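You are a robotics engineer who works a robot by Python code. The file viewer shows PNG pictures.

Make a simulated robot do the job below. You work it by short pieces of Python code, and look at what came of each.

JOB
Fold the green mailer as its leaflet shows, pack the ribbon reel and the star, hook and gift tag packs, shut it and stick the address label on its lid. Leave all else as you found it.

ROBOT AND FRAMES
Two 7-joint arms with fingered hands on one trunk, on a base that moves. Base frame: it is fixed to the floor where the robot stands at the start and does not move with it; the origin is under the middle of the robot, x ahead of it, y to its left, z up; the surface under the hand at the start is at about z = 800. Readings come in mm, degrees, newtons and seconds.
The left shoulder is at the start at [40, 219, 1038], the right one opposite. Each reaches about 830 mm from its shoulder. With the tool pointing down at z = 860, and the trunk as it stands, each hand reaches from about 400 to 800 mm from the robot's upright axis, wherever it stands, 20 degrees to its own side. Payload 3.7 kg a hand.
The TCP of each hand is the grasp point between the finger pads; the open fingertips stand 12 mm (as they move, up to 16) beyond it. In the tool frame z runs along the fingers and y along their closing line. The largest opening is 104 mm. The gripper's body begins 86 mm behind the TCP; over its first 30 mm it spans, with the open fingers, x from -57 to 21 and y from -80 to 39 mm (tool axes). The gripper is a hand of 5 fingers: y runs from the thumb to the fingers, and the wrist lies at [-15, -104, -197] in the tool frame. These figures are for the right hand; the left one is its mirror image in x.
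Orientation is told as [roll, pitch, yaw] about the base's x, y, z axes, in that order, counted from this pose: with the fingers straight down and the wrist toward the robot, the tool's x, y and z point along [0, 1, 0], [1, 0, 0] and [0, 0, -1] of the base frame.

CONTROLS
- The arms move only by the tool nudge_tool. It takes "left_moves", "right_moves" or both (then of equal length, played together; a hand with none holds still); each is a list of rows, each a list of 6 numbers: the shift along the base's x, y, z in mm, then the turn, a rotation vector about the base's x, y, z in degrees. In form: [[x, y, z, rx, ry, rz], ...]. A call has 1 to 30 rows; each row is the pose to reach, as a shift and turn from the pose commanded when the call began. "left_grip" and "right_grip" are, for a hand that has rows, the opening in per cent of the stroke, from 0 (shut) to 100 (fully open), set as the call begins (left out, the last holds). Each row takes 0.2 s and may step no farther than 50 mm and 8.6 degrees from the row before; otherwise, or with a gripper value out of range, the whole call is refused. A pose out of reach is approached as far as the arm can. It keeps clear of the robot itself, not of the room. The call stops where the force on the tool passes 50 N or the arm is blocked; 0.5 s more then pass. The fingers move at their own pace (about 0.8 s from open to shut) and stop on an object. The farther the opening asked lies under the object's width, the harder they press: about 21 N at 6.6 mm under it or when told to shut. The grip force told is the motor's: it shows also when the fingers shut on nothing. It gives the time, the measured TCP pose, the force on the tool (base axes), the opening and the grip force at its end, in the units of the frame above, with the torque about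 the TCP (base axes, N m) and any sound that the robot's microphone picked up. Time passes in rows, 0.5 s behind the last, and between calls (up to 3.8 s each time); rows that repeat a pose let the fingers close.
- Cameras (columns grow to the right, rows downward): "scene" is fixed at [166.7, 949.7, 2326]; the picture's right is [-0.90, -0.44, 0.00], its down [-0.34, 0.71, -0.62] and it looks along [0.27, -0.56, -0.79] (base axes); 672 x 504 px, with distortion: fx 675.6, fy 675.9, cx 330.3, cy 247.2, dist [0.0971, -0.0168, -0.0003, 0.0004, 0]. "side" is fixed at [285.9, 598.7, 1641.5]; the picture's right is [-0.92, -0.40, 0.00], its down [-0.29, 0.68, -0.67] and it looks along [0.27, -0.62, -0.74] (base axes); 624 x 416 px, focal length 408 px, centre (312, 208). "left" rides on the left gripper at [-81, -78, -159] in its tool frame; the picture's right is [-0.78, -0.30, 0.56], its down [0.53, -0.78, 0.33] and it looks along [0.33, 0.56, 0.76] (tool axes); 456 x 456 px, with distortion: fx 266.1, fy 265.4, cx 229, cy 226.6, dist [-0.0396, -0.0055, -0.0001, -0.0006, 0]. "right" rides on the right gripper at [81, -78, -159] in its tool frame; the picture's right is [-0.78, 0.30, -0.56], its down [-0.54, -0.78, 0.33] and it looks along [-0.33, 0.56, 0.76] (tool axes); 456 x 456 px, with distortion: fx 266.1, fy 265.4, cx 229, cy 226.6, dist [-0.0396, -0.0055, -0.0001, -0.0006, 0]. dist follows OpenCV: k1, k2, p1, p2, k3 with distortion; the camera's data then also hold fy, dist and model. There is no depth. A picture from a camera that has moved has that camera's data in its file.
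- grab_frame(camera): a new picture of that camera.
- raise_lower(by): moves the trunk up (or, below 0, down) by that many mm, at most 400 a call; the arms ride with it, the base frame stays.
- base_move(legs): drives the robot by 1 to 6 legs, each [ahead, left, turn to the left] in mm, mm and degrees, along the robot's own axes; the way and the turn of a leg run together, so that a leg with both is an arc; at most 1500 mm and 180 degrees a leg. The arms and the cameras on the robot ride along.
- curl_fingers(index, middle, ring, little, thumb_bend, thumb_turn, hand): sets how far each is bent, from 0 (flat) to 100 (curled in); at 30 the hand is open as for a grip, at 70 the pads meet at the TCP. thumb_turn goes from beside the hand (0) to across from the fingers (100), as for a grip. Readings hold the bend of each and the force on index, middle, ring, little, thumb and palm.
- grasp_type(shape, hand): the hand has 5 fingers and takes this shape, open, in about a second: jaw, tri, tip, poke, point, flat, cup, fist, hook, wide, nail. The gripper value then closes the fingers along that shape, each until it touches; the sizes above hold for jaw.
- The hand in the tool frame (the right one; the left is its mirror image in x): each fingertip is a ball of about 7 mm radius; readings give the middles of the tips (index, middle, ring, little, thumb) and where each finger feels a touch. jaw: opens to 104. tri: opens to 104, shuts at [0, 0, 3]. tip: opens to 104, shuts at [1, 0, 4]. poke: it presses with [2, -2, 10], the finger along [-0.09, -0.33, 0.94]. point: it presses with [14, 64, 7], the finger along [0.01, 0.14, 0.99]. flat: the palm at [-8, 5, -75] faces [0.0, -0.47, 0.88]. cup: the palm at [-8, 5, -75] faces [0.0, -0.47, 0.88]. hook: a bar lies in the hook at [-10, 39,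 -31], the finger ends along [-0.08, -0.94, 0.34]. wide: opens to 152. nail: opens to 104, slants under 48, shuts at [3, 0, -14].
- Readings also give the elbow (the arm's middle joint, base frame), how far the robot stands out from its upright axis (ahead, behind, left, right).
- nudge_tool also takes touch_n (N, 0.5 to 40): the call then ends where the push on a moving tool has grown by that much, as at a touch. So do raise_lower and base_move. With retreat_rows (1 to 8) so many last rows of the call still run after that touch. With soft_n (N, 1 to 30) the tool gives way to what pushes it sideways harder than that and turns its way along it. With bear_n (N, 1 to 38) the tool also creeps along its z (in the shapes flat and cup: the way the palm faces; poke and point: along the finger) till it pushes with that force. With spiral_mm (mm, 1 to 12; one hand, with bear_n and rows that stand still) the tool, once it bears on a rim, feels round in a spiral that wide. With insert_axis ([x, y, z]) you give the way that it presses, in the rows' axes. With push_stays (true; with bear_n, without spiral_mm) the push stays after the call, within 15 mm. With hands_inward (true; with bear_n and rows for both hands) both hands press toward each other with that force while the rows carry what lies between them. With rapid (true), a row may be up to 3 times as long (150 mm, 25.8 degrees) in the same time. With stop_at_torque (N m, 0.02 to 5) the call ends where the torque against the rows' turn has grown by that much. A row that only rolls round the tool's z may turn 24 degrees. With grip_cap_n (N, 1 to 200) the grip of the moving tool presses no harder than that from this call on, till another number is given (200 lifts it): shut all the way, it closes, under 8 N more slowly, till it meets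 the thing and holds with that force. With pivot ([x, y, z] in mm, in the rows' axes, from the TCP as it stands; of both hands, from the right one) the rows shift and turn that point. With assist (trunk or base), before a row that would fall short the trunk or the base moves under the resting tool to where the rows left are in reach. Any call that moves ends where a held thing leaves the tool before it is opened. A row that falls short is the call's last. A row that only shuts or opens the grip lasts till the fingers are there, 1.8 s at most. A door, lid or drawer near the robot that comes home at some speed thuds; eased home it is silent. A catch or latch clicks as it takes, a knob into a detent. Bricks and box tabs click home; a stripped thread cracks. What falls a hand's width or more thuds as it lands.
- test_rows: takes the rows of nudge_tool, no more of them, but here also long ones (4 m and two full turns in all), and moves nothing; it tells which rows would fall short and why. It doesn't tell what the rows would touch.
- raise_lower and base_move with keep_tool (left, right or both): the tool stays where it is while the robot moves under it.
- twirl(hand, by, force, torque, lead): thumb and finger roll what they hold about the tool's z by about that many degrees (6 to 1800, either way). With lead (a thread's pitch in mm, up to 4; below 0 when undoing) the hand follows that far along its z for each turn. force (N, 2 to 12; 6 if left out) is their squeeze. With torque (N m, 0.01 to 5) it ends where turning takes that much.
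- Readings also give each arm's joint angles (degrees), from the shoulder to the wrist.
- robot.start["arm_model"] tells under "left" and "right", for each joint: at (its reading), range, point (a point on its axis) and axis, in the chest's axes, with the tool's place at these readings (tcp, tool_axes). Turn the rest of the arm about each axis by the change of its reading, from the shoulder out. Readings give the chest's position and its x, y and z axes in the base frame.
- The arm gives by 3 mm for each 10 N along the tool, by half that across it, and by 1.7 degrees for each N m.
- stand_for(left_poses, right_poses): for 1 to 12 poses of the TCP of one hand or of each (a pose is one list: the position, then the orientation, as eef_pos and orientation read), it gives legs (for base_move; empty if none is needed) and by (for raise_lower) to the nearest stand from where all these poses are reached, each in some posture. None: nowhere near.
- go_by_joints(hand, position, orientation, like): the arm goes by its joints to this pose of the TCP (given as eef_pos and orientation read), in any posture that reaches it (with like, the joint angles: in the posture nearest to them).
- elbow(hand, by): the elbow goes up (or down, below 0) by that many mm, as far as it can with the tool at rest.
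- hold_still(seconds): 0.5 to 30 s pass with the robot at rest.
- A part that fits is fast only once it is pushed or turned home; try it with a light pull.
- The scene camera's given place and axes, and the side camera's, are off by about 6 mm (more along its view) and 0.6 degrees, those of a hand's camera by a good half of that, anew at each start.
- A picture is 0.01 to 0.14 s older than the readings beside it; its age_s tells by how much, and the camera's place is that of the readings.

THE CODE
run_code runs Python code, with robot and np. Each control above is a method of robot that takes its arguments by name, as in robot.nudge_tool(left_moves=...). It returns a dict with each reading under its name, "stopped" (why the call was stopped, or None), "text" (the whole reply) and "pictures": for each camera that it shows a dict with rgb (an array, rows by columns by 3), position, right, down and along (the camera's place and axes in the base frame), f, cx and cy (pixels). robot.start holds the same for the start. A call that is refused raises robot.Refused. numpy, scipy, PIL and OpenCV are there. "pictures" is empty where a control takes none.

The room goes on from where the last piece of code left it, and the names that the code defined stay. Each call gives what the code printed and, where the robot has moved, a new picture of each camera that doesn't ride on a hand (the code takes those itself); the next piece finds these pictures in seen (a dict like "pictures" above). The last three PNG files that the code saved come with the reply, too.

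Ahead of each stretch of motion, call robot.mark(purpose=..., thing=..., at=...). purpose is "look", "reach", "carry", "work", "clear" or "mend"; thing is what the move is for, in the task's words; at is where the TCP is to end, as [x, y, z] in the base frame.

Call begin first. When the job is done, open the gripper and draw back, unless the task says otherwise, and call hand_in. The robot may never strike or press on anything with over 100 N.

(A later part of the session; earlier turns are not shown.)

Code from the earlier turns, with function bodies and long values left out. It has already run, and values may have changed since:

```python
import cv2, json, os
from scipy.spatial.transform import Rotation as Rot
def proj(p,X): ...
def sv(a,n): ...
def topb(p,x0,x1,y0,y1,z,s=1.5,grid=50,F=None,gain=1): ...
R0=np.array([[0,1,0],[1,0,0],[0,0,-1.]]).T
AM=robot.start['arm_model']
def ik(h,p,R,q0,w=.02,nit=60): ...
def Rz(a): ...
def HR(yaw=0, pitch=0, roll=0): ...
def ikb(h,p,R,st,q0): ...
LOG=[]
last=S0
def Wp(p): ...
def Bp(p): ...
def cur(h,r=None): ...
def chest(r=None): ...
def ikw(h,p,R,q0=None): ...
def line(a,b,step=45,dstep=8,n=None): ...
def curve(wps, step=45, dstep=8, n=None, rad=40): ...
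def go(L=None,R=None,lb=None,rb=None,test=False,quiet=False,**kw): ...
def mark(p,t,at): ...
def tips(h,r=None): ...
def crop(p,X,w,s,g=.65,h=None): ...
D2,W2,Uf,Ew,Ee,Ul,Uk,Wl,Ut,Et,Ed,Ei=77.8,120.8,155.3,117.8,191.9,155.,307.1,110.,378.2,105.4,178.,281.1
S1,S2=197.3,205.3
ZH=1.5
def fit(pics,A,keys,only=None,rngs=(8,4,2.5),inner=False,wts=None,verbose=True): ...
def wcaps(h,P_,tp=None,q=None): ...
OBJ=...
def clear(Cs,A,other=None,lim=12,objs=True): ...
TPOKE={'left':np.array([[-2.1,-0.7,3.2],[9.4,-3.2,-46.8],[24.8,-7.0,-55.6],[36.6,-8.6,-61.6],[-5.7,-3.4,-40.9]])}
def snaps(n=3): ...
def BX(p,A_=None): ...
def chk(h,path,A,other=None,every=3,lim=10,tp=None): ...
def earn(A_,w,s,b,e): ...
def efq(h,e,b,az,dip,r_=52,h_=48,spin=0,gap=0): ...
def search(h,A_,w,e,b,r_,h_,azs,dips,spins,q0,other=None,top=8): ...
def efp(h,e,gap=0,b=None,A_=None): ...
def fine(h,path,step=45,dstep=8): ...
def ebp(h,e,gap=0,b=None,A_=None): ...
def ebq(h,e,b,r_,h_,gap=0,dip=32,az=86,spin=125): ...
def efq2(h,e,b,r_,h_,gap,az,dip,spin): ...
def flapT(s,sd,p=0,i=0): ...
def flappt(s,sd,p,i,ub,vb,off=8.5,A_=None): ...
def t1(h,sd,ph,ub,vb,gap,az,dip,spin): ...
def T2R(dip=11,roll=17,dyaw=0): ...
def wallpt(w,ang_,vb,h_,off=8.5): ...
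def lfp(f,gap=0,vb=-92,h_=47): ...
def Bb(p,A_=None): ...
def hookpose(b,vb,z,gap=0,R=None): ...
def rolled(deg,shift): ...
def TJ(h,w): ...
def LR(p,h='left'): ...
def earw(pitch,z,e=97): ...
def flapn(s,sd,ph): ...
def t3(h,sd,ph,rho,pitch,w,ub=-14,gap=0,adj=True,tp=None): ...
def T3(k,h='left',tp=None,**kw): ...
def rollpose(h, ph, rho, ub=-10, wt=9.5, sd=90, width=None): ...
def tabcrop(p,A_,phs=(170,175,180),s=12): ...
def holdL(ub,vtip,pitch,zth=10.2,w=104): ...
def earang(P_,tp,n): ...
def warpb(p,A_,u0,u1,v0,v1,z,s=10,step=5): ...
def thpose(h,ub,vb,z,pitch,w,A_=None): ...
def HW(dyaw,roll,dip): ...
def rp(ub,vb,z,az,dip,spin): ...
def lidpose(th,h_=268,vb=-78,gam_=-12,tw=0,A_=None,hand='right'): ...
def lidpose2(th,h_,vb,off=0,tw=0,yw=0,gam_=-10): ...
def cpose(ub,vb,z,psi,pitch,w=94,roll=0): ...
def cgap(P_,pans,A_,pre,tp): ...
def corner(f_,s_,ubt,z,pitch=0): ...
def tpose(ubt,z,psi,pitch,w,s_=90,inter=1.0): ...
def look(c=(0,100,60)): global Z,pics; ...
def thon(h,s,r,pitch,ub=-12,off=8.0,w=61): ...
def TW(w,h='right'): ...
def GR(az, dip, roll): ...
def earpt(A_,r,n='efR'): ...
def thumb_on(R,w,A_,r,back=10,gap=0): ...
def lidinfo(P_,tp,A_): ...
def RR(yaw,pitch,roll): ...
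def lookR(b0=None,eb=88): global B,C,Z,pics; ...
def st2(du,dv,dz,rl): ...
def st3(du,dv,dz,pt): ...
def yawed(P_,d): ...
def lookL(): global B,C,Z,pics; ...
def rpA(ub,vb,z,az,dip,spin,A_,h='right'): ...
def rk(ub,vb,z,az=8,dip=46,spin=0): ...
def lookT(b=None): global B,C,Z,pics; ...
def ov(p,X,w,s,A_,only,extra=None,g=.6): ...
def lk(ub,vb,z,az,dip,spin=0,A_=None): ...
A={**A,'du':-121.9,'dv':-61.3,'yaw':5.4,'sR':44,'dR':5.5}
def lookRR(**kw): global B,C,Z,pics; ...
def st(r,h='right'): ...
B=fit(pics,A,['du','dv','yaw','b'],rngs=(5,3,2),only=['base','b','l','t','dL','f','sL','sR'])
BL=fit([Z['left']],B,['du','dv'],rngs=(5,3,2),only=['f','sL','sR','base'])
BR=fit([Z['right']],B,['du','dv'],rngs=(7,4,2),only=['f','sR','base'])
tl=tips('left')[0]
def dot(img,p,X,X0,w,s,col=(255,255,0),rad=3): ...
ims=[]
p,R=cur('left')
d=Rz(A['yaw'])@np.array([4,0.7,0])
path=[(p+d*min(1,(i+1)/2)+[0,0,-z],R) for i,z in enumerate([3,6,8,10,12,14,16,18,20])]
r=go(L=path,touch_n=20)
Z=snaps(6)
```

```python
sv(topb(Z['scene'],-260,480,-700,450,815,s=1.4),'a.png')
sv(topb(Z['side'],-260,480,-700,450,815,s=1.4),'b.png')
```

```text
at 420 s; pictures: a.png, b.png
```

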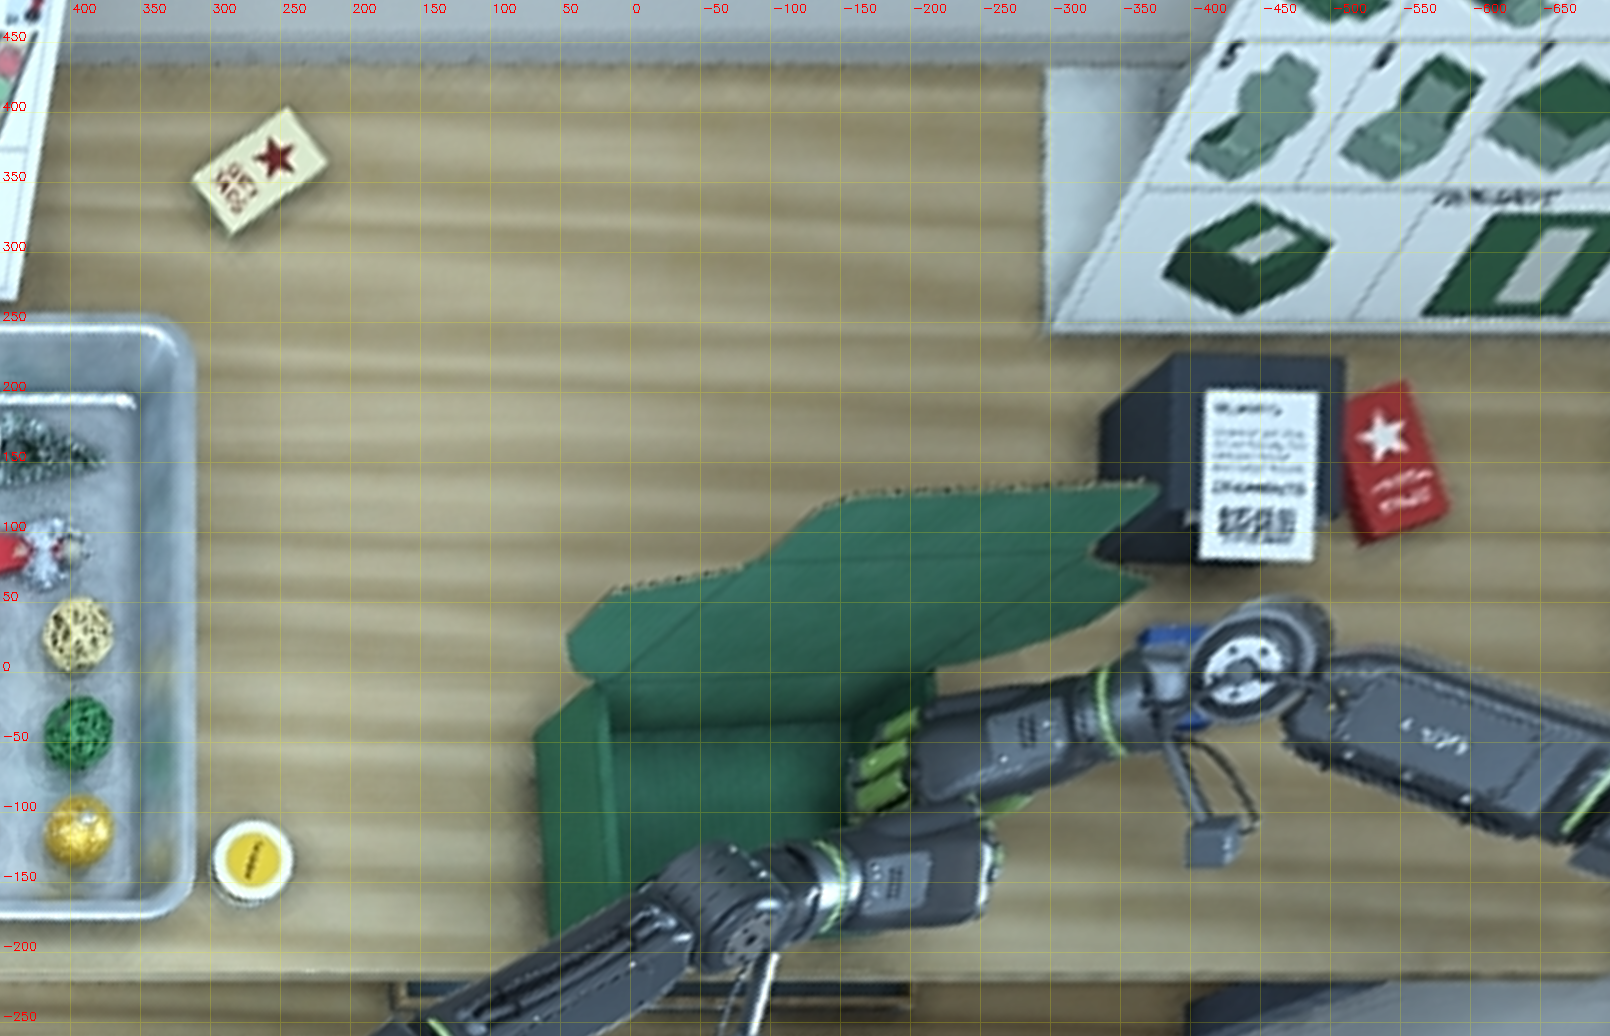

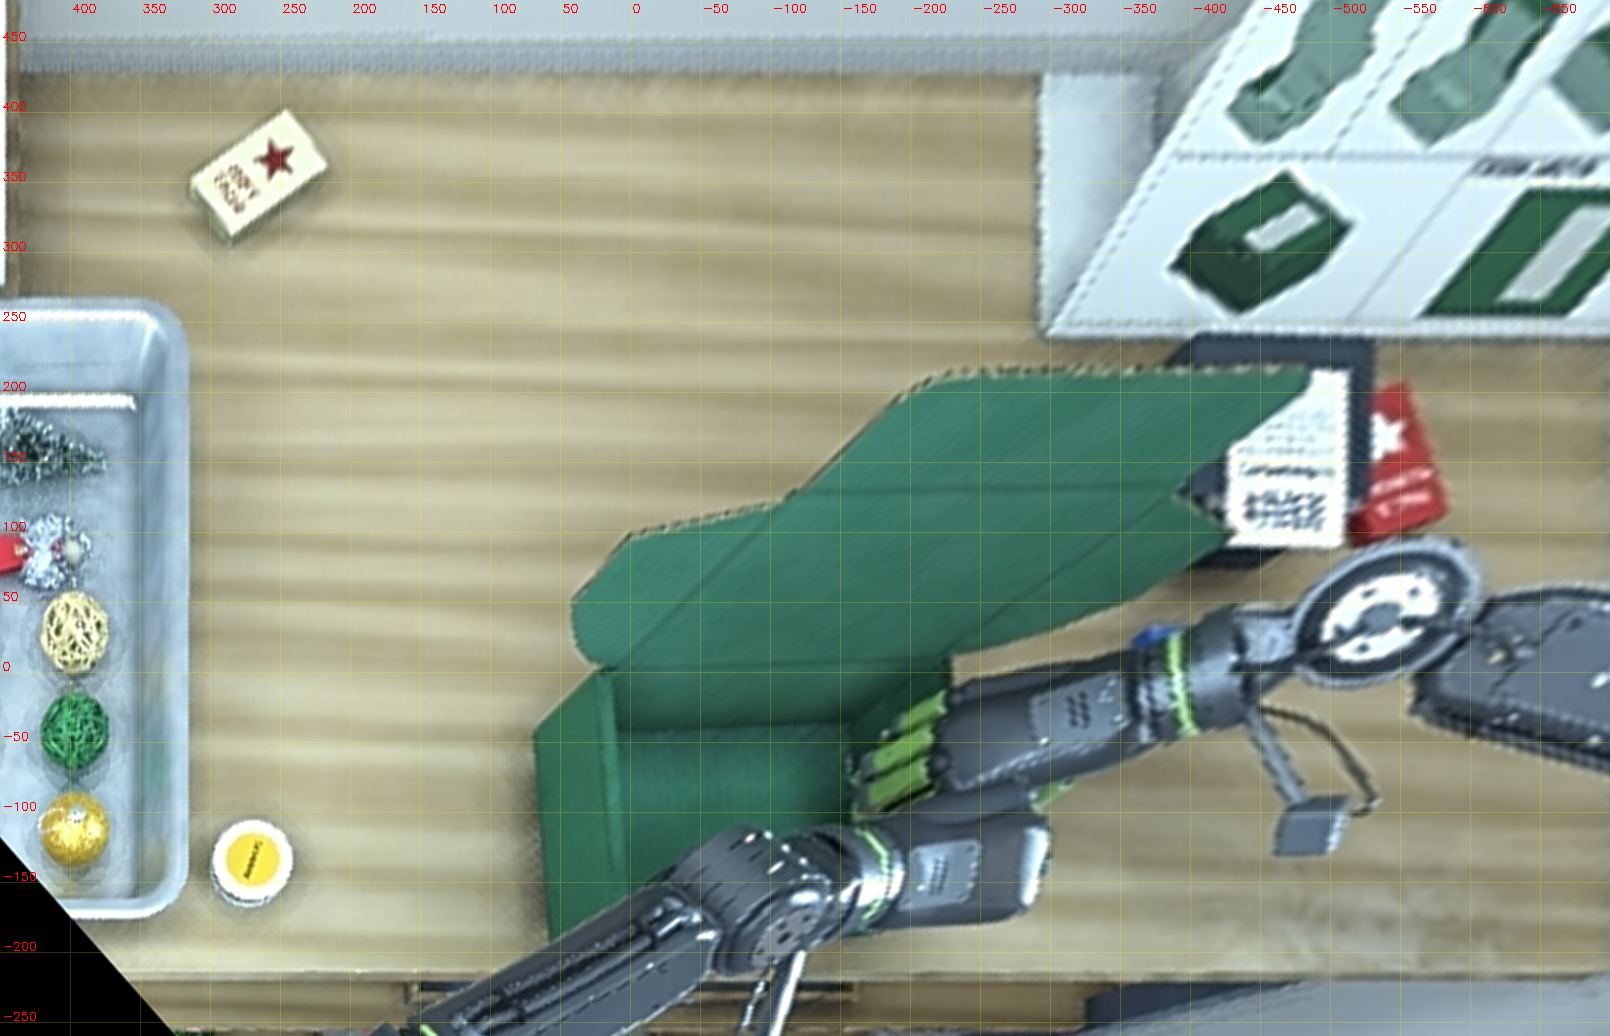

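```python
OBJ['tray']=([-172,320,0],[245,680,58]); OBJ['disp']=([85,-465,0],[195,-340,76]); OBJ['label']=([48,-443,72],[166,-359,78]); OBJ['leaflet']=([255,-740,0],[460,-300,60])
OBJ['star']=([100,-585,0],[205,-500,18])
print(AM['right']['range'])
qR=last['right_joint angles'];qL=last['left_joint angles']
def tryb(h,poses,st,q0):
    out=[];q=q0
    for P_ in poses:
        q,e,m,pts=ikb(h,*P_,st,q); out.append((round(e),round(m)))
    return out,q.round().astype(int).tolist()
Gs=(np.array([152,-541,12.]),HR(109,0,-12)); Gh=(np.array([-8,-397,12.]),HR(90,0,-15)); Pr=(BX([0,-38,16]),HR(92,0,-12))
for stn in[(-612,-167,0,1085),(-520,-250,0,1085),(-520,-250,0,1030),(-540,-250,15,1050),(-560,-260,20,1050),(-560,-300,25,1050),(-520,-300,10,1050),(-540,-330,25,1050)]:
    print(stn,tryb('right',[Gs,Gh,Pr],stn,qR))
print('gift left')
for yw,rl in((38,-15),(-142,0),(-52,0)):
  Gg=(np.array([357,265,12.]),HR(yw,0,rl)); Pl=(BX([0,40,32]),HR({38:0,-142:-88,-52:-88}[yw],0,0))
  for stn in[(-505,150,-45,1050),(-505,150,-60,1050),(-505,250,-45,1050),(-505,250,-60,1050),(-505,80,-60,1050)]:
    print(yw,stn,tryb('left',[Gg,Pl],stn,qL))
print('gift right')
Gg=(np.array([357,265,12.]),HR(38,0,0)); Pl=(BX([0,40,32]),HR(92,0,-10))
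for stn in[(-505,150,45,1050),(-505,150,60,1050),(-505,250,45,1050),(-505,250,60,1050),(-505,80,60,1050),(-505,0,60,1050)]:
    print(stn,tryb('right',[Gg,Pl],stn,qR))
```

```text
[[-66.0, 170.0], [-23.0, 147.0], [-147.0, 147.0], [2.0, 144.0], [-164.0, 164.0], [-115.0, 115.0], [-172.0, 172.0]]
(-612, -167, 0, 1085) ([(146, 1), (1131, 1), (29, 1)], [75, 15, -81, 82, -96, 55, -171])
(-520, -250, 0, 1085) ([(51, 1), (374, 10), (4, 1)], [104, 1, -119, 94, -93, 23, -171])
(-520, -250, 0, 1030) ([(47, 1), (289, 1), (8, 1)], [101, 6, -106, 96, -91, 37, -171])
(-540, -250, 15, 1050) ([(28, 24), (0, 39), (0, 11)], [47, 11, -44, 106, -132, 88, 161])
(-560, -260, 20, 1050) ([(26, 27), (0, 40), (0, 12)], [46, 14, -40, 105, -132, 88, 160])
(-560, -300, 25, 1050) ([(3, 10), (0, 35), (0, 10)], [45, 12, -38, 103, -136, 89, 162])
(-520, -300, 10, 1050) ([(8, 16), (0, 35), (0, 9)], [52, 0, -53, 96, -134, 84, 163])
(-540, -330, 25, 1050) ([(0, 30), (0, 29), (0, 8)], [46, 7, -40, 101, -140, 90, 164])
gift left
38 (-505, 150, -45, 1050) ([(0, 16), (19, 1)], [18, -22, -15, 129, 121, 114, -161])
38 (-505, 150, -60, 1050) ([(56, 1), (19, 1)], [-40, 146, 27, 141, 79, -71, -171])
38 (-505, 250, -45, 1050) ([(0, 28), (22, 1)], [29, -22, -19, 108, 127, 114, -144])
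38 (-505, 250, -60, 1050) ([(59, 1), (27, 1)], [133, 19, -146, 122, 87, -70, -171])
38 (-505, 80, -60, 1050) ([(64, 1), (95, 1)], [-25, 146, 6, 143, 68, -57, -171])
-142 (-505, 150, -45, 1050) ([(124, 1), (0, 13)], [53, 60, -52, 131, 67, -70, 21])
-142 (-505, 150, -60, 1050) ([(90, 1), (0, 2)], [-3, 79, 2, 142, 68, -64, 25])
-142 (-505, 250, -45, 1050) ([(142, 1), (715, 1)], [169, -22, -29, 3, 88, -114, -171])
-142 (-505, 250, -60, 1050) ([(92, 1), (0, 16)], [47, 61, -44, 128, 61, -74, 28])
-142 (-505, 80, -60, 1050) ([(93, 1), (810, 1)], [-65, -22, -132, 3, -148, -114, 171])
-52 (-505, 150, -45, 1050) ([(25, 1), (921, 1)], [131, 146, 72, 3, 109, -114, -171])
-52 (-505, 150, -60, 1050) ([(2, 6), (4, 1)], [-21, 146, -15, 142, 147, 15, -26])
-52 (-505, 250, -45, 1050) ([(22, 24), (0, 29)], [66, 43, -65, 115, 63, -70, 24])
-52 (-505, 250, -60, 1050) ([(0, 26), (6, 1)], [-33, 146, 3, 128, 163, 11, -26])
-52 (-505, 80, -60, 1050) ([(13, 2), (42, 1)], [78, 109, -87, 143, -105, 47, -163])
gift right
(-505, 150, 45, 1050) ([(28, 6), (0, 1)], [60, 146, -91, 141, -46, 36, 95])
(-505, 150, 60, 1050) ([(0, 2), (13, 1)], [5, 146, -113, 137, 48, 51, -10])
(-505, 250, 45, 1050) ([(0, 13), (27, 1)], [45, 146, -99, 126, -14, 45, 51])
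(-505, 250, 60, 1050) ([(0, 10), (0, 14)], [-4, 133, -128, 119, 51, 75, -21])
(-505, 80, 60, 1050) ([(0, 6), (35, 1)], [43, 146, -101, 143, -12, 21, 61])
(-505, 0, 60, 1050) ([(33, 1), (485, 1)], [54, -22, -16, 3, 3, 114, -162])
at 420 s; pictures: none, as the robot has not moved
```

```python
def stW(st): # chest
    u,v,hd,cz=st; Rc=Rz(hd); return np.array([u,v,cz-800])+Rc@np.array([-8,0,0]),Rc
print(chest()[0], Bp([*last['robot x, y, heading'][:2],0]))
def follow(h,wps,st,q0,step=25):
    c,Rc=stW(st); q=np.array(q0,float); lo,hi=np.array(AM[h]['range']).T; res=[]
    for a,b in zip(wps[:-1],wps[1:]):
        em=0;mm=999
        for P_ in line(a,b,step,5):
            q,e,ea,pts=ik(h,Rc.T@(P_[0]-c),Rc.T@P_[1],q); em=max(em,e); mm=min(mm,np.minimum(q-lo,hi-q).min())
        res.append((round(em),round(mm),q.round().astype(int).tolist(),(pts[3]@Rc.T+c).round().astype(int).tolist()))
    return res,q
def ride(P_,s0,s1):
    c0,R0_=stW(s0);c1,R1_=stW(s1); M=R1_@R0_.T; return (c1+M@(P_[0]-c0),M@P_[1])
S0=(-612,-167,0,1085)
def upz(P_,z): return (np.array([P_[0][0],P_[0][1],z]),P_[1])
W0=(np.array([-140,-330,150.]),HR(90,5,-10))
r0,q0=follow('right',[cur('right'),upz(cur('right'),120),W0],S0,qR); print(r0)
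for S1 in[(-520,-250,0,1085),(-520,-300,0,1085),(-520,-300,10,1085),(-520,-330,15,1085),(-540,-330,25,1085),(-520,-330,25,1060)]:
    r1,q1=follow('right',[ride(W0,S0,S1),upz(Gs,120),Gs,upz(Gs,130),upz(Pr,130),Pr],S1,q0)
    print(S1);[print('   ',x) for x in(r1[1],r1[3],r1[4])]
```

```text
[-611.43168377 -166.8640576   284.1       ] [-604.36022442 -168.55948164 -800.        ]
[(0, 43, [96, 25, -95, 77, -55, 64, 129], [-287, -500, 318]), (0, 43, [94, 55, -86, 98, -60, 62, 125], [-385, -635, 301])]
(-520, -250, 0, 1085)
    (63, 23, [81, 28, -81, 27, -58, 85, 63], [-204, -601, 245])
    (286, 1, [97, 7, -90, 93, -90, 52, -171], [-175, -490, 324])
    (11, 1, [100, 2, -116, 92, -91, 27, -171], [-176, -463, 335])
(-520, -300, 0, 1085)
    (49, 2, [83, 13, -82, 4, -58, 91, 56], [-179, -571, 250])
    (31, 2, [128, -13, -128, 84, -22, 21, 138], [-243, -433, 467])
    (0, 4, [117, -19, -138, 83, -9, 8, 122], [-221, -401, 408])
(-520, -300, 10, 1085)
    (25, 22, [79, 35, -75, 26, -63, 87, 65], [-160, -625, 239])
    (0, 6, [135, -7, -138, 94, -7, 14, 129], [-234, -417, 497])
    (0, 3, [121, -12, -144, 92, 25, 1, 92], [-198, -387, 430])
(-520, -330, 15, 1085)
    (0, 6, [81, 29, -75, 8, -63, 91, 58], [-125, -594, 245])
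    (0, 2, [64, 0, -51, 92, -127, 88, 170], [-157, -442, 161])
    (0, 4, [48, 0, -51, 91, -139, 80, 162], [-201, -456, 84])
(-540, -330, 25, 1085)
    (0, 24, [77, 51, -79, 28, -56, 86, 65], [-130, -638, 242])
    (0, 2, [59, 8, -41, 99, -131, 94, 170], [-153, -426, 139])
    (0, 4, [43, 7, -41, 97, -142, 85, 161], [-203, -445, 65])
(-520, -330, 25, 1060)
    (0, 25, [79, 59, -80, 45, -56, 83, 73], [-130, -680, 229])
    (1, 1, [60, 4, -38, 101, -133, 101, 171], [-141, -405, 115])
    (0, 1, [44, 6, -40, 102, -143, 90, 164], [-183, -436, 43])
at 420 s; pictures: none, as the robot has not moved
```

```python
A.update(du=-111,dv=-57.5,yaw=2.5,dR=5.5,dL=1.5,l=0,t=1)
Gs=(np.array([152,-541,12.]),HR(-71,0,8)); Gh=(np.array([0,-397,12.]),HR(-90,0,0)); Pr=(BX([5,-48,16]),HR(2.5,0,0))
W0=(np.array([-90,-430,160.]),HR(-60,5,5))
pr,Rr=cur('right')
pathR=curve([(pr,Rr),(pr+[0,0,85],Rr),(np.array([-150,-330,150.]),HR(55,5,0)),W0],step=40,dstep=8.3,rad=30)
print(len(pathR))
chk('right',pathR,A,every=2,lim=15,tp=TJ('right',30))
r0,q0=follow('right',[(pr,Rr)]+pathR,S0,qR); print(r0[-1])
for S1 in[(-520,-167,0,1085),(-520,-200,0,1085),(-520,-200,10,1085),(-540,-200,10,1085),(-540,-167,10,1085)]:
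    r1,q1=follow('right',[ride(W0,S0,S1),upz(Gs,120),Gs,upz(Gs,130),(np.array([-130,-400,130]),HR(-35)),upz(Pr,130),Pr,upz(Pr,130),upz(Gh,130),Gh],S1,q0)
    print(S1);[print('   ',x) for x in(r1[1],r1[4],r1[5],r1[8])]
```

```text
21
Traceback (most recent call last):
  File "code33", line 13, in chk
    print(h[0],i,P_[0].round(),'e%.0f m%.0f'%(e,m),q.round().astype(int).tolist(),clear(wcaps(h,P_,tp=tp,q=q),Ai,o,lim=lim))
                                                                                  ~~~~~^^^^^^^^^^^^^^^^^^^^^^^^^^^^^^^^^^^^
  File "code27", line 28, in clear
    for n,poly in panels(A).items(): rec(n,pdist(X,poly)-r-1.2)
                  ~~~~~~^^^
  File "code22", line 23, in panels
    Ts=T0@hinge((0,s*W2,ZH),(s,0,0),g('s'+n)); add('s'+n,Ts,[(-79,s*W2),(-79,s*S1),(79,s*S1),(79,s*W2)])
                                               ~~~^^^^^^^^^^^^^^^^^^^^^^^^^^^^^^^^^^^^^^^^^^^^^^^^^^^^^^
  File "code22", line 11, in add
    def add(n,T,poly): out[n]=(np.c_[np.array(poly,float),np.full(len(poly),ZH),np.ones(len(poly))]@T.T)[:,:3]
                                     ~~~~~~~~^^^^^^^^^^^^
ValueError: setting an array element with a sequence. The requested array has an inhomogeneous shape after 2 dimensions. The detected shape was (4, 2) + inhomogeneous part.
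at 420 s; pictures: none, as the robot has not moved
```

```python
import linecache,re
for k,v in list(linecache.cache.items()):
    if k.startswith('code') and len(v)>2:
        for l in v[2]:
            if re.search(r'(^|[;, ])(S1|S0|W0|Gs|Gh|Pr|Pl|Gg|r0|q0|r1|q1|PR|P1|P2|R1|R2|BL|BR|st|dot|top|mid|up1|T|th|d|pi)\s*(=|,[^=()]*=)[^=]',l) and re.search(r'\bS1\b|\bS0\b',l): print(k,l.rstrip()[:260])
print(S2,Ei,W2,D2,ZH,Ul,Uk,Ut,Wl,Ed,Et)
```

```text
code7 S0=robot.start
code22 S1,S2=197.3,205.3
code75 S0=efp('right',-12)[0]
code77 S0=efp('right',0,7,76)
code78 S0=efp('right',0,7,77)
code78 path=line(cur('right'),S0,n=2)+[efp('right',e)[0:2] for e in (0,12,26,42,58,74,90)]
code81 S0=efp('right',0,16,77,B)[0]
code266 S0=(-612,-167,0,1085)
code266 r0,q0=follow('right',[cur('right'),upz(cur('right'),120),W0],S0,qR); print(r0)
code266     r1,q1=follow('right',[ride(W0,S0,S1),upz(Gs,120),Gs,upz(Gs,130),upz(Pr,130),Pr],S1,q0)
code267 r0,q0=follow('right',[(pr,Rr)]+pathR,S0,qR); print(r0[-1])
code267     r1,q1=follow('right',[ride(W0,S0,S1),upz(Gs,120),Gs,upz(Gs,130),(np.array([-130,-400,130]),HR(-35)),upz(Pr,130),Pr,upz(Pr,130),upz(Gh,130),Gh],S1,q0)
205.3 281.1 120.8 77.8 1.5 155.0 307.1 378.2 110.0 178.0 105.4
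at 420 s; pictures: none, as the robot has not moved
```

```python
S1=197.3
chk('right',pathR,A,every=2,lim=15,tp=TJ('right',30))
r0,q0=follow('right',[(pr,Rr)]+pathR,S0,qR); print(r0[-1])
for sB in[(-520,-167,0,1085),(-520,-200,0,1085),(-520,-200,10,1085),(-540,-200,10,1085),(-540,-167,10,1085)]:
    r1,q1=follow('right',[ride(W0,S0,sB),upz(Gs,120),Gs,upz(Gs,130),(np.array([-130,-400,130]),HR(-35)),upz(Pr,130),Pr,upz(Pr,130),upz(Gh,130),Gh],sB,q0)
    print(sB);[print('   ',x) for x in(r1[1],r1[4],r1[5],r1[8])]
```

```text
r 0 [-119. -179.   72.] e0 m45 [93, 25, -97, 80, -57, 59, 127] {'i3-iR': 6.7, 'm3-iR': 8.0, 'r3-iR': 10.2, 'i3-pR': 11.1, 'r3-pR': 12.6, 't3-efR': 12.7, 'l3-pR': 12.8}
r 2 [-126. -213.  125.] e0 m34 [101, 34, -100, 89, -57, 55, 138] {}
r 4 [-138. -272.  138.] e0 m17 [109, 47, -107, 102, -63, 47, 155] {}
r 6 [-146. -321.  148.] e3 m1 [113, 57, -109, 111, -75, 44, 171] {}
r 8 [-141. -343.  151.] e6 m1 [43, 14, -1, 117, -135, 114, 171] {}
r 10 [-133. -359.  153.] e26 m1 [42, 6, 3, 120, -155, 114, 171] {}
r 12 [-124. -373.  154.] e32 m1 [42, 2, 2, 123, -163, 114, 171] {}
r 14 [-116. -387.  156.] e59 m1 [41, 2, -2, 125, -163, 114, 171] {}
r 16 [-107. -401.  157.] e95 m1 [39, 2, -5, 128, -163, 114, 171] {}
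r 18 [ -99. -416.  159.] e135 m1 [37, 2, -10, 131, -163, 114, 171] {}
r 20 [ -90. -430.  160.] e179 m1 [34, 2, -14, 135, -163, 114, 171] {}
(174, 1, [35, 2, -13, 133, -163, 114, 171], [-382, -394, 39])
(-520, -167, 0, 1085)
    (296, 1, [108, -22, 124, 106, -163, 10, 116], [-201, -282, 370])
    (65, 1, [108, 8, -99, 109, 68, -84, 101], [-187, -413, 379])
    (0, 27, [85, 8, -99, 108, 46, -88, 101], [-175, -413, 257])
    (0, 12, [94, 25, -111, 81, 76, -102, 145], [-196, -505, 300])
(-520, -200, 0, 1085)
    (349, 1, [55, -22, 50, 121, -163, 59, 171], [-236, -314, 125])
    (168, 1, [35, -22, -42, 117, -163, 114, 171], [-313, -288, 57])
    (175, 1, [9, -21, -42, 125, -163, 97, 171], [-429, -295, 0])
    (313, 1, [-18, -22, -13, 143, -163, 78, 171], [-563, -296, 2])
(-520, -200, 10, 1085)
    (315, 1, [94, -13, 116, 64, -130, -37, 51], [-154, -304, 302])
    (70, 1, [36, -22, -30, 112, -34, -114, 19], [-294, -252, 60])
    (32, 1, [29, -7, -44, 110, -15, -113, 44], [-298, -327, 21])
    (18, 1, [39, -21, 16, 90, -71, -111, 64], [-271, -269, 67])
(-540, -200, 10, 1085)
    (318, 1, [69, -9, 62, 56, -79, -65, 48], [-184, -327, 180])
    (60, 1, [42, -21, -32, 108, -22, -114, 28], [-288, -255, 79])
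    (42, 1, [86, 13, -100, 107, 47, -90, 105], [-155, -409, 263])
    (0, 10, [95, 34, -112, 85, 78, -103, 150], [-175, -521, 302])
(-540, -167, 10, 1085)
    (322, 1, [84, -8, 95, 54, -108, -48, 46], [-166, -300, 250])
    (58, 1, [36, -22, -23, 114, -34, -114, 13], [-312, -221, 60])
    (23, 1, [30, -2, -41, 112, -10, -112, 43], [-305, -324, 21])
    (0, 9, [94, 39, -110, 87, 74, -104, 147], [-186, -515, 297])
at 420 s; pictures: none, as the robot has not moved
```

```python
prev=None
for r in LOG:
    if 'right_joint angles' not in r: continue
    q=np.array(r['right_joint angles'])
    if prev is None or np.abs(q-prev).max()>45:
        p,R=cur('right',r); e=Rot.from_matrix(R@R0.T).as_euler('xyz',degrees=True)
        print(r['t'],p.round(),np.round([e[2],-e[1],e[0]]),q.round().astype(int).tolist(),r['right_shape'],Bp(r['right_elbow']).round()); prev=q
print(go(R=pathR,test=True))
```

```text
2.1 [ -51. -194.  198.] [-0. -0. -0.] [88, 48, -54, 119, -110, 106, -120] jaw [-238. -447.  243.]
9.7 [-116.  -69.  110.] [-15.   5.   0.] [108, 24, -105, 133, 62, -96, 124] jaw [-178. -329.  383.]
28.5 [ 150. -294.  188.] [-33.  14.  52.] [102, 63, -108, 96, 34, -26, 120] nail [-308. -494.  313.]
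42.2 [  51. -215.   19.] [15. 19. -0.] [93, 22, -126, 56, 59, -13, 60] poke [-352. -376.  298.]
51.0 [  21. -275.   58.] [-39. -20.  67.] [72, 44, -84, 71, 59, -20, 117] poke [-424. -482.  217.]
62.8 [-166. -211.  161.] [-24.  -8.  82.] [41, 64, -53, 120, 17, -23, 146] poke [-543. -558.  184.]
74.1 [   3. -218.  136.] [-30. -20.  75.] [80, 45, -89, 79, 65, -17, 119] poke [-418. -489.  248.]
88.4 [-230. -207.  131.] [-27. -16.  56.] [70, 70, -76, 132, 48, -48, 127] poke [-534. -567.  251.]
97.9 [-276. -163.   77.] [-25.  12.  -0.] [86, 27, -97, 131, 42, -115, 121] poke [-361. -405.  274.]
109.1 [-195.  -97.   47.] [-1.  5. -0.] [104, 21, -117, 111, 50, -70, 105] nail [-357. -377.  355.]
164.3 [-285. -225.   88.] [40. 23.  5.] [117, 76, -135, 133, 41, -16, 51] nail [-565. -582.  322.]
168.3 [-212. -188.   62.] [74. 27.  6.] [110, 47, -140, 94, 16, 37, 71] poke [-437. -499.  352.]
171.0 [-258. -239.   16.] [-18.  49.  40.] [25, 65, -77, 125, 112, 58, -38] poke [-585. -556.  151.]
175.5 [-181. -204.   43.] [35. 50. 26.] [63, 61, -95, 95, 40, 31, 46] poke [-500. -546.  209.]
182.7 [ -29. -263.   53.] [-32. -18.  53.] [107, 37, -142, 79, 93, -4, 106] poke [-401. -460.  350.]
185.3 [-101. -198.   59.] [-34. -16.  52.] [92, 49, -111, 103, 40, -35, 143] poke [-432. -505.  290.]
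192.0 [-163.  -57.   18.] [92. 21. -0.] [95, 22, -126, 69, 3, 43, 78] poke [-353. -378.  306.]
223.4 [ -88. -216.   77.] [  5. -17.  78.] [93, 42, -129, 67, 29, 40, 157] poke [-407. -478.  287.]
275.4 [-192. -318.   37.] [11. 39. 20.] [4, 67, -24, 113, 18, -5, 59] poke [-627. -565.  161.]
290.7 [-280. -313.  -25.] [-72.   4.  97.] [-27, -6, 4, 108, 32, 22, 56] poke [-782. -245.    2.]
307.6 [  45. -189.  224.] [-16. -25.  74.] [69, 16, -20, 50, 65, -64, 63] jaw [-359. -361.  197.]
315.9 [-106. -118.  238.] [-3.  2. 80.] [41, 19, -13, 98, 69, -55, 55] jaw [-443. -378.   74.]
349.6 [-225. -157.   98.] [-11.  10.  -0.] [59, 28, -60, 125, 22, -113, 74] jaw [-401. -409.  150.]
360.7 [-216. -151.   71.] [-14.   6.  35.] [54, 51, -66, 129, 26, -66, 102] wide [-476. -512.  173.]
374.9 [-238.   34.   76.] [ 9. 63.  5.] [51, 12, -99, 110, -52, -88, 94] wide [-406. -325.   93.]
395.4 [-118. -351.   69.] [95. 52.  1.] [70, 47, -90, 58, -3, 83, 70] poke [-354. -604.  211.]
right hand would fall short: row 10, 11, 12, 13, 14, 15, 16, 17, 18, 19, 20, 21 (row 10: joint 6, 7 at its end (1 is at the shoulder); short by 9.0 mm and 8.0 degrees; another posture of the arm reaches the last pose; with assist the robot looks for a place from which the rows are in reach)
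right fingertips at the last pose, as now bent (base frame): [[383.0, -359.0, 959.0], [367.0, -362.0, 958.0], [353.0, -370.0, 961.0], [336.0, -371.0, 971.0], [374.0, -341.0, 958.0]]
at 420 s; pictures: scene, side
```

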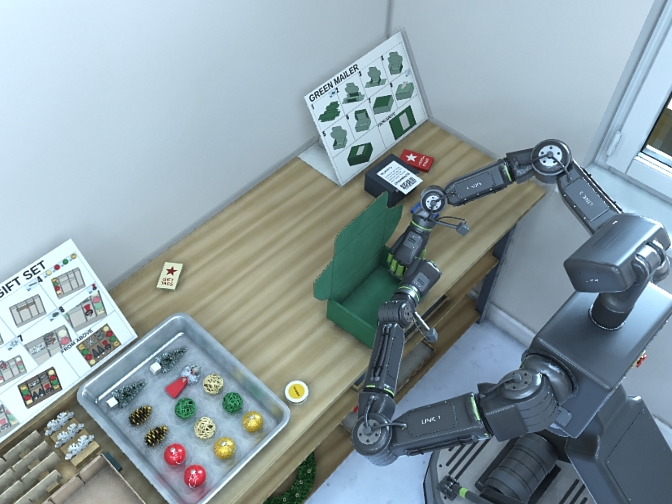

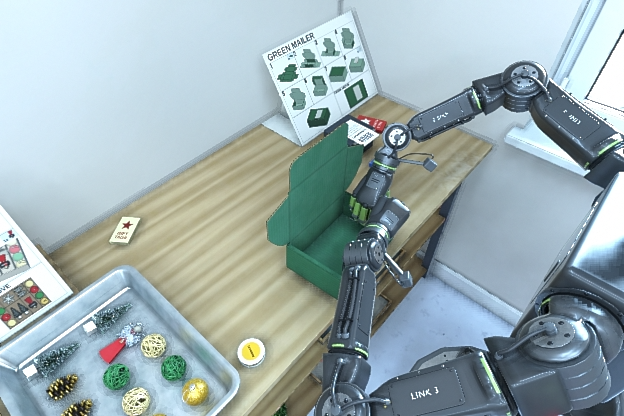

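```python
qN=[90,25,-100,70,60,-90,120]
W1=(np.array([-100,-400,160.]),HR(-20,5,0))
for sB in[(-520,-167,0,1085),(-520,-200,0,1085),(-520,-200,-10,1085),(-520,-250,0,1085),(-540,-200,10,1085)]:
  for rl in (0,10):
    Gs=(np.array([152,-541,12.]),HR(-71,0,rl)); Gh=(np.array([0,-397,12.]),HR(-90,0,rl))
    q=ikb('right',*ride(W1,S0,sB),sB,qN)[0]
    r1,q1=follow('right',[ride(W1,S0,sB),upz(Gs,120),Gs,upz(Gs,130),(np.array([-130,-400,130]),HR(-35)),upz(Pr,130),Pr,upz(Pr,130),upz(Gh,130),Gh],sB,q)
    print(sB,rl);[print('   ',x) for x in(r1[1],r1[4],r1[5],r1[8])]
print('F')
Gh=(np.array([-10,-397,12.]),HR(90,0,-15)); PrF=(BX([0,-38,16]),HR(92,0,-10))
r1,q1=follow('right',[(pr,Rr),upz((pr,Rr),130),upz(Gh,130),Gh,upz(Gh,130),upz(PrF,130),PrF],S0,qR);[print('   ',x) for x in r1]
```

```text
(-520, -167, 0, 1085) 0
    (0, 26, [78, 18, -71, 28, 35, -81, 83], [-188, -469, 230])
    (0, 10, [108, 8, -99, 109, 68, -84, 101], [-188, -413, 381])
    (0, 27, [85, 8, -99, 108, 46, -88, 101], [-175, -413, 257])
    (0, 12, [94, 25, -111, 81, 76, -102, 145], [-196, -505, 300])
(-520, -167, 0, 1085) 10
    (0, 30, [74, 30, -71, 49, 35, -80, 95], [-214, -526, 214])
    (0, 10, [108, 8, -99, 109, 68, -84, 101], [-188, -413, 381])
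    (0, 27, [85, 8, -99, 108, 46, -88, 101], [-175, -413, 257])
    (0, 11, [89, 30, -104, 91, 64, -104, 154], [-206, -529, 277])
(-520, -200, 0, 1085) 0
    (0, 25, [79, 17, -74, 30, 37, -84, 87], [-186, -492, 230])
    (0, 11, [108, 2, -99, 103, 69, -84, 101], [-187, -413, 380])
    (0, 25, [85, 3, -99, 102, 47, -88, 101], [-174, -413, 257])
    (0, 12, [95, 20, -112, 79, 79, -102, 147], [-186, -511, 303])
(-520, -200, 0, 1085) 10
    (0, 28, [75, 27, -73, 51, 36, -83, 99], [-208, -547, 215])
    (0, 11, [108, 2, -99, 103, 69, -84, 101], [-187, -413, 380])
    (0, 25, [85, 3, -99, 102, 47, -88, 101], [-174, -413, 257])
    (0, 11, [91, 25, -106, 88, 67, -104, 157], [-194, -535, 283])
(-520, -200, -10, 1085) 0
    (28, 26, [79, 5, -76, 28, 36, -81, 86], [-222, -485, 232])
    (0, 16, [105, -7, -96, 96, 67, -82, 94], [-221, -415, 368])
    (0, 16, [82, -7, -96, 95, 44, -86, 93], [-214, -417, 240])
    (0, 12, [92, 6, -109, 66, 75, -102, 139], [-218, -489, 289])
(-520, -200, -10, 1085) 10
    (0, 20, [78, 3, -66, 22, 28, -72, 88], [-221, -474, 228])
    (0, 16, [105, -7, -96, 96, 67, -82, 94], [-221, -415, 368])
    (0, 16, [82, -7, -96, 95, 44, -86, 93], [-214, -417, 240])
    (0, 13, [89, 11, -104, 77, 65, -102, 150], [-225, -516, 275])
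(-520, -250, 0, 1085) 0
    (0, 23, [79, 12, -77, 31, 38, -86, 91], [-180, -517, 232])
    (0, 15, [107, -6, -98, 94, 69, -85, 100], [-189, -414, 373])
    (0, 16, [84, -6, -98, 93, 47, -89, 100], [-179, -415, 250])
    (0, 12, [95, 12, -113, 74, 83, -102, 150], [-177, -518, 305])
(-520, -250, 0, 1085) 10
    (0, 25, [76, 23, -76, 51, 37, -86, 103], [-198, -574, 218])
    (0, 15, [107, -6, -98, 94, 69, -85, 100], [-189, -414, 373])
    (0, 16, [84, -6, -98, 93, 47, -89, 100], [-179, -415, 250])
    (0, 11, [92, 16, -109, 84, 72, -104, 160], [-180, -540, 291])
(-540, -200, 10, 1085) 0
    (0, 23, [78, 34, -79, 43, 43, -86, 92], [-179, -521, 234])
    (0, 7, [108, 13, -101, 108, 69, -86, 104], [-169, -411, 381])
    (0, 25, [86, 13, -100, 107, 47, -90, 105], [-155, -409, 263])
    (0, 10, [95, 34, -112, 85, 78, -103, 150], [-175, -521, 302])
(-540, -200, 10, 1085) 10
    (0, 26, [73, 42, -74, 58, 39, -84, 102], [-202, -564, 220])
    (0, 7, [108, 13, -101, 108, 69, -86, 104], [-169, -411, 381])
    (0, 25, [86, 13, -100, 107, 47, -90, 105], [-155, -409, 263])
    (0, 9, [90, 38, -105, 94, 66, -106, 159], [-183, -542, 280])
F
    (0, 43, [98, 25, -95, 77, -54, 65, 129], [-288, -500, 325])
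    (0, 42, [90, 41, -82, 60, -62, 73, 101], [-328, -577, 290])
    (0, 44, [75, 39, -77, 58, -67, 65, 94], [-331, -571, 226])
    (0, 42, [90, 41, -82, 60, -62, 73, 101], [-328, -577, 289])
    (0, 31, [102, 15, -101, 80, -63, 48, 141], [-277, -450, 350])
    (0, 29, [80, 16, -89, 78, -86, 50, 143], [-275, -452, 235])
at 420 s; pictures: none, as the robot has not moved
```

```python
def ypr(R):
    e=Rot.from_matrix(R@R0.T).as_euler('xyz',degrees=True); return np.round([e[2],-e[1],e[0]])
W1=(np.array([-150,-440,170.]),HR(-25,8,0))
for mp,my,mpi,mr in[((-190,-240,150),60,25,0),((-200,-250,150),55,30,10),((-170,-250,160),55,30,20),((-170,-280,160),50,30,30),((-170,-300,160),45,25,35),((-150,-300,160),45,35,30)]:
    pathR=curve([(pr,Rr),(pr+[0,0,80],Rr),(np.array(mp,float),HR(my,mpi,mr)),W1],step=40,dstep=8.3,rad=30)
    print(mp,my,mpi,mr,len(pathR),go(R=pathR,test=True).split('\n')[0][:200])
    q=qR;qs=[]
    for P_ in pathR: q=ikw('right',*P_,q)[0]; qs.append(q[4:].round().astype(int).tolist())
    print(qs)
```

```text
(-190, -240, 150) 60 25 0 18 every row is in reach
[[-58, 59, 127], [-56, 58, 132], [-55, 49, 137], [-53, 37, 141], [-48, 24, 142], [-24, 10, 125], [9, 1, 96], [72, -30, 25], [65, -43, 31], [60, -51, 39], [56, -57, 46], [54, -64, 54], [52, -70, 60], [52, -75, 67], [52, -80, 73], [53, -85, 78], [55, -89, 83], [57, -93, 88]]
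(-200, -250, 150) 55 30 10 18 every row is in reach
[[-57, 59, 127], [-56, 58, 131], [-52, 49, 135], [-49, 39, 138], [-45, 29, 139], [-37, 19, 135], [-21, 9, 124], [8, 1, 99], [73, -25, 29], [65, -38, 38], [60, -47, 47], [56, -55, 54], [54, -64, 60], [53, -71, 67], [53, -78, 73], [53, -83, 78], [55, -89, 83], [57, -93, 88]]
(-170, -250, 160) 55 30 20 19 right hand would fall short: row 12, 13, 14, 15, 16, 17, 18, 19 (row 12: joint 6, 7 at its end (1 is at the shoulder); short by 17.0 mm and 8.0 degrees; another posture of the arm reaches the last pos
[[-58, 59, 127], [-55, 59, 130], [-50, 53, 133], [-45, 47, 133], [-40, 40, 134], [-35, 34, 133], [-30, 27, 133], [-27, 20, 134], [-19, 12, 133], [1, 4, 120], [80, -23, 37], [70, -42, 44], [64, -52, 52], [60, -61, 59], [57, -69, 65], [56, -76, 72], [55, -82, 77], [56, -88, 83], [57, -93, 88]]
(-170, -280, 160) 50 30 30 19 right hand would fall short: row 12, 13, 14, 15, 16, 17, 18, 19 (row 12: joint 3, 7 at its end (1 is at the shoulder); short by 12.0 mm and 8.0 degrees; another posture of the arm reaches the last pos
[[-57, 59, 127], [-54, 60, 130], [-49, 55, 131], [-43, 50, 132], [-38, 46, 132], [-33, 41, 131], [-28, 37, 131], [-25, 32, 133], [-28, 25, 141], [-32, 17, 150], [-29, 9, 155], [90, -15, 37], [73, -44, 48], [66, -55, 56], [61, -65, 63], [58, -73, 70], [57, -81, 76], [56, -87, 82], [57, -93, 88]]
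(-170, -300, 160) 45 25 35 19 right hand would fall short: row 12, 13, 14, 15, 16, 17, 18, 19 (row 12: joint 3, 7 at its end (1 is at the shoulder); short by 8.0 mm and 6.0 degrees; another posture of the arm reaches the last pose
[[-57, 59, 127], [-54, 60, 130], [-49, 56, 132], [-43, 52, 133], [-38, 48, 134], [-33, 44, 135], [-29, 41, 136], [-26, 37, 138], [-28, 31, 144], [-35, 25, 156], [-34, 16, 162], [-44, 5, 171], [47, -2, 91], [72, -52, 55], [65, -63, 62], [61, -72, 69], [58, -80, 76], [57, -87, 82], [57, -93, 88]]
(-150, -300, 160) 45 35 30 20 right hand would fall short: row 13, 14, 15, 16, 17, 18, 19, 20 (row 13: joint 3, 7 at its end (1 is at the shoulder); short by 12.0 mm and 8.0 degrees; another posture of the arm reaches the last pos
[[-58, 59, 127], [-55, 60, 130], [-50, 56, 131], [-45, 51, 131], [-40, 46, 130], [-35, 42, 129], [-30, 38, 127], [-24, 34, 126], [-22, 28, 128], [-25, 21, 135], [-27, 13, 143], [-11, 4, 135], [77, -31, 40], [67, -43, 51], [61, -54, 58], [58, -64, 65], [55, -73, 71], [55, -81, 77], [55, -87, 83], [57, -93, 88]]
at 420 s; pictures: scene, side
```

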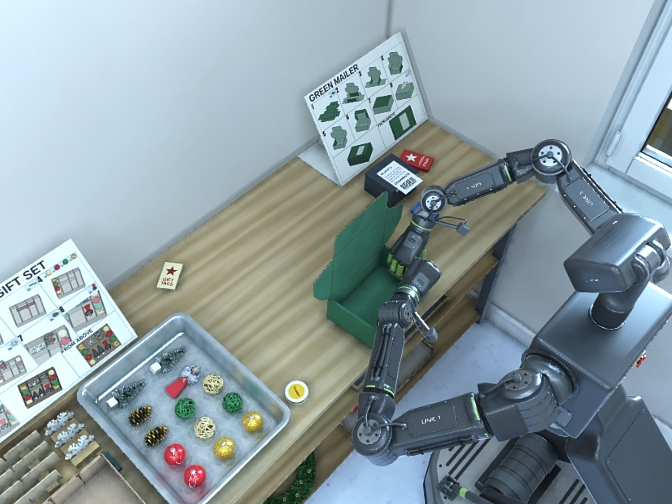

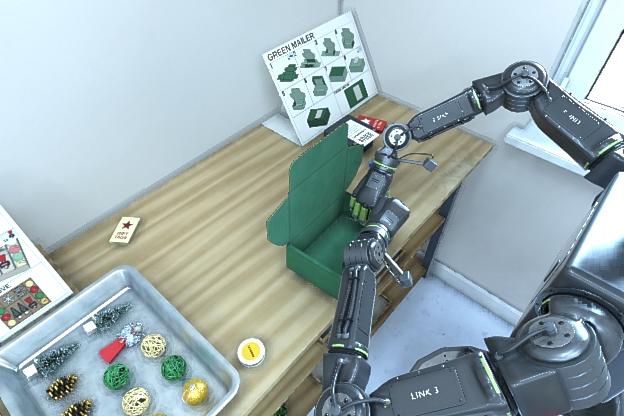

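```python
pathR=curve([(pr,Rr),(pr+[0,0,80],Rr),(np.array([-190,-240,150.]),HR(60,25,0)),W1],step=40,dstep=8.3,rad=30)
pathR=[(pr+[0,0,12],Rr)]+pathR
pl,Rl=cur('left')
Greel=(np.array([-134,270,12.]),HR(-35,0,0))
Hreel=(Greel[0]+[-10,-5,85],Greel[1])
pathL=curve([(pl,Rl),(pl+[0,3,30],Rl),(np.array([-190,0,150.]),HR(-75,18,12)),(np.array([-160,220,135.]),HR(-42,3,0)),Hreel],step=40,dstep=8,rad=35)
pathL=[(pl+[0,0,12],Rl)]+pathL
print(len(pathL),len(pathR))
chk('left',pathL,A,other=pathR,every=1,lim=15,tp=TPOKE['left'])
chk('right',pathR,A,other=None,every=2,lim=15,tp=TJ('right',30))
print(go(L=pathL,R=pathR,test=True).split('\n')[0])
for yw in(-25,-35,-45):
    print(yw,clear(wcaps('left',(Greel[0],HR(yw)),tp=TJ('left',74)),A,lim=25))
    print('  place',clear(wcaps('left',(BX([2,45,15]),HR(yw)),tp=TJ('left',68)),A,lim=25))
```

```text
14 19
l 0 [-168. -174.   98.] e0 m29 [44, 42, -51, 115, 92, -35, -57] {'r2-OTHER': -2.9, 'r3-OTHER': -1.9, 'l2-OTHER': -1.1, 'l3-OTHER': -0.1, 'r1-OTHER': 1.6, 'l1-OTHER': 3.0, 'm2-OTHER': 7.1}
l 1 [-169. -159.  116.] e0 m27 [42, 42, -44, 117, 89, -42, -51] {'r2-OTHER': -1.9, 'r1-OTHER': -1.8, 'l2-OTHER': 0.9, 'l1-OTHER': 1.0, 'r3-OTHER': 4.9, 'l3-OTHER': 5.2, 'm2-OTHER': 8.9}
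l 2 [-174. -123.  125.] e0 m24 [41, 46, -38, 120, 88, -47, -44] {}
l 3 [-179.  -87.  132.] e0 m22 [41, 50, -34, 122, 90, -52, -39] {}
l 4 [-183.  -51.  140.] e0 m21 [41, 55, -31, 123, 92, -56, -35] {}
l 5 [-187.  -15.  146.] e0 m21 [42, 61, -29, 123, 96, -59, -32] {}
l 6 [-187.   22.  148.] e0 m23 [41, 65, -27, 121, 98, -61, -30] {}
l 7 [-182.   59.  146.] e0 m26 [39, 69, -24, 118, 100, -63, -30] {}
l 8 [-177.   95.  144.] e0 m29 [37, 72, -21, 115, 101, -64, -29] {}
l 9 [-172.  132.  141.] e0 m33 [35, 75, -20, 111, 102, -66, -28] {}
l 10 [-167.  168.  139.] e0 m37 [36, 77, -20, 107, 102, -68, -28] {}
l 11 [-162.  205.  135.] e0 m42 [38, 78, -22, 102, 102, -70, -27] {}
l 12 [-154.  238.  120.] e0 m45 [39, 78, -26, 97, 100, -70, -28] {}
l 13 [-144.  265.   97.] e0 m46 [39, 78, -28, 92, 97, -69, -28] {}
r 0 [-119. -179.   45.] e0 m45 [89, 25, -97, 79, -60, 57, 127] {'i3-iR': 6.2, 'm3-iR': 7.5, 'r3-iR': 9.8, 'l3-iR': 11.7, 't3-efR': 12.6, 'i2-iR': 13.0, 't3-sR': 13.6}
r 2 [-124. -183.  107.] e0 m40 [96, 28, -96, 84, -57, 58, 132] {}
r 4 [-149. -205.  129.] e0 m31 [106, 41, -108, 102, -53, 37, 141] {}
r 6 [-174. -227.  142.] e0 m10 [129, 44, -137, 118, -24, 10, 125] {}
r 8 [-185. -257.  151.] e0 m15 [96, 64, -95, 129, 72, -30, 25] {}
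r 10 [-179. -294.  155.] e0 m10 [72, 65, -65, 134, 60, -51, 39] {}
r 12 [-172. -330.  159.] e0 m8 [73, 66, -63, 136, 54, -64, 54] {}
r 14 [-165. -367.  163.] e0 m8 [83, 66, -72, 136, 52, -75, 67] {}
r 16 [-157. -403.  166.] e0 m11 [95, 64, -83, 133, 53, -85, 78] {}
r 18 [-150. -440.  170.] e0 m17 [105, 62, -93, 127, 57, -93, 88] {}
every row is in reach
-25 {'m3-table': -2.3, 'i3-table': -1.6, 't3-table': 0.0, 'i3-reel': 1.3, 'r3-table': 1.7, 'i2-reel': 3.8, 't3-reel': 6.5}
  place {'m3-base': -2.3, 'i3-base': -1.7, 't3-base': 0.0, 'm3-table': 0.4, 'i3-table': 1.0, 'r3-base': 1.7, 't3-table': 2.7}
-35 {'m3-table': -2.3, 'i3-reel': -2.2, 'i3-table': -1.6, 't3-table': 0.0, 'r3-table': 1.7, 'i2-reel': 1.8, 't3-reel': 2.6}
  place {'m3-base': -2.3, 'i3-base': -1.7, 't3-base': 0.0, 'm3-table': 0.4, 'i3-table': 1.0, 'r3-base': 1.7, 't3-table': 2.7}
-45 {'m3-table': -2.3, 't3-reel': -1.8, 'i3-table': -1.6, 't3-table': 0.0, 'i3-reel': 1.4, 'r3-table': 1.7, 'm3-reel': 2.9}
  place {'m3-base': -2.3, 'i3-base': -1.7, 't3-base': 0.0, 'm3-table': 0.4, 'i3-table': 1.0, 'r3-base': 1.7, 't3-table': 2.7}
at 420 s; pictures: scene, side
```

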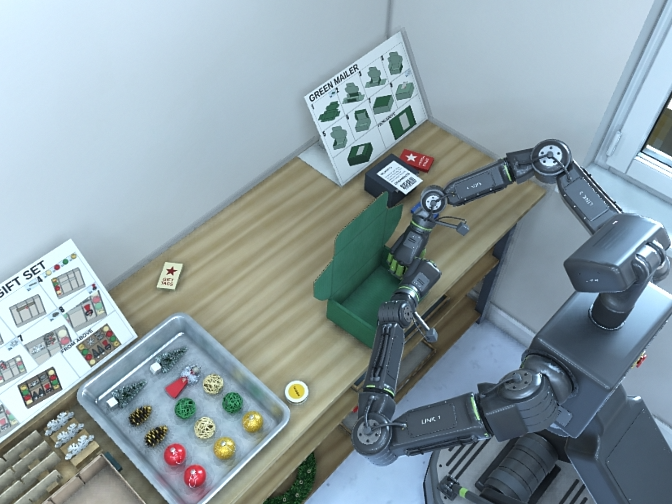

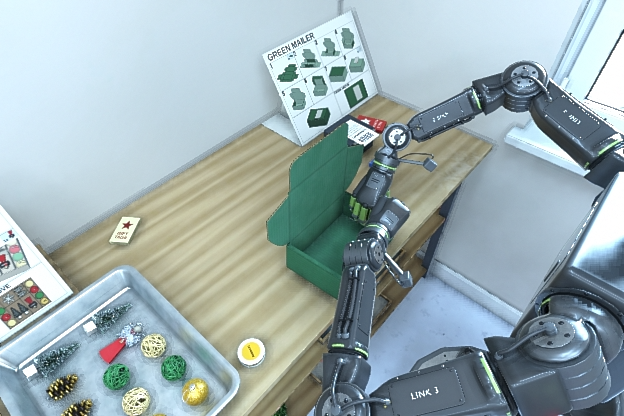

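```python
mark('clear','right side wall of the mailer',W1[0])
r=go(R=[cur('right')]*3,right_grip=25,quiet=True); print(r['t'],r['stopped'],r['right_gripper_width'],r['right_finger forces'],r['left_ft_force'])
pr,Rr=cur('right'); pl,Rl=cur('left')
pathR=[(pr+[0,0,4],Rr),(pr+[0,0,12],Rr),(pr+[0,0,30],Rr)]+curve([(pr+[0,0,30],Rr),(pr+[0,0,84],Rr),(np.array([-190,-240,150.]),HR(60,25,0)),W1],step=40,dstep=8.3,rad=30)
Greel=(np.array([-134,270,14.]),HR(-28,0,0)); Hreel=(Greel[0]+[-10,-5,90],Greel[1])
pathL=[(pl+[0,0,14],Rl)]+curve([(pl+[0,0,14],Rl),(pl+[0,3,32],Rl),(np.array([-190,0,155.]),HR(-75,18,12)),(np.array([-160,220,140.]),HR(-38,3,0)),Hreel],step=36,dstep=7,rad=35)
t=go(L=pathL,R=pathR,test=True).split('\n')[0]; print(t,len(pathL),len(pathR))
if t.startswith('every') and r['right_gripper_width']>18:
    mark('reach','ribbon reel',Hreel[0])
    r=go(L=pathL,R=pathR)
```

```text
422.1 None 27.4 [0.0, 0.0, 0.1, 0.1, 0.0, 0.1] [-0.2, 1.5, 17.1]
every row is in reach 15 20
t 427.9 stopped: None
 l: p [-145.2  263.6   95.8] ypr [-28.1  -0.6  -0.3] F [0.4 0.1 0.6] T [-0.05  0.02 -0.02] poke w 0.0 ff [0.0, 0.0, 0.1, 0.0, 0.0, 0.0] q [66, 84, -62, 96, 99, -60, -19]
 r: p [-149.4 -440.9  169.4] ypr [-24.9   8.   -0.1] F [-0.2  0.   0.6] T [-0.01  0.01  0.  ] jaw w 27.8 ff [0.0, 0.1, 0.0, 0.0, 0.0, 0.0] q [130, 58, -122, 128, 62, -81, 95]
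  | left joints allow a turn about the tool's z of: [140.0, -190.0]
  | right joints allow a turn about the tool's z of: [110.0, -240.0]
at 428 s; pictures: scene, side
```

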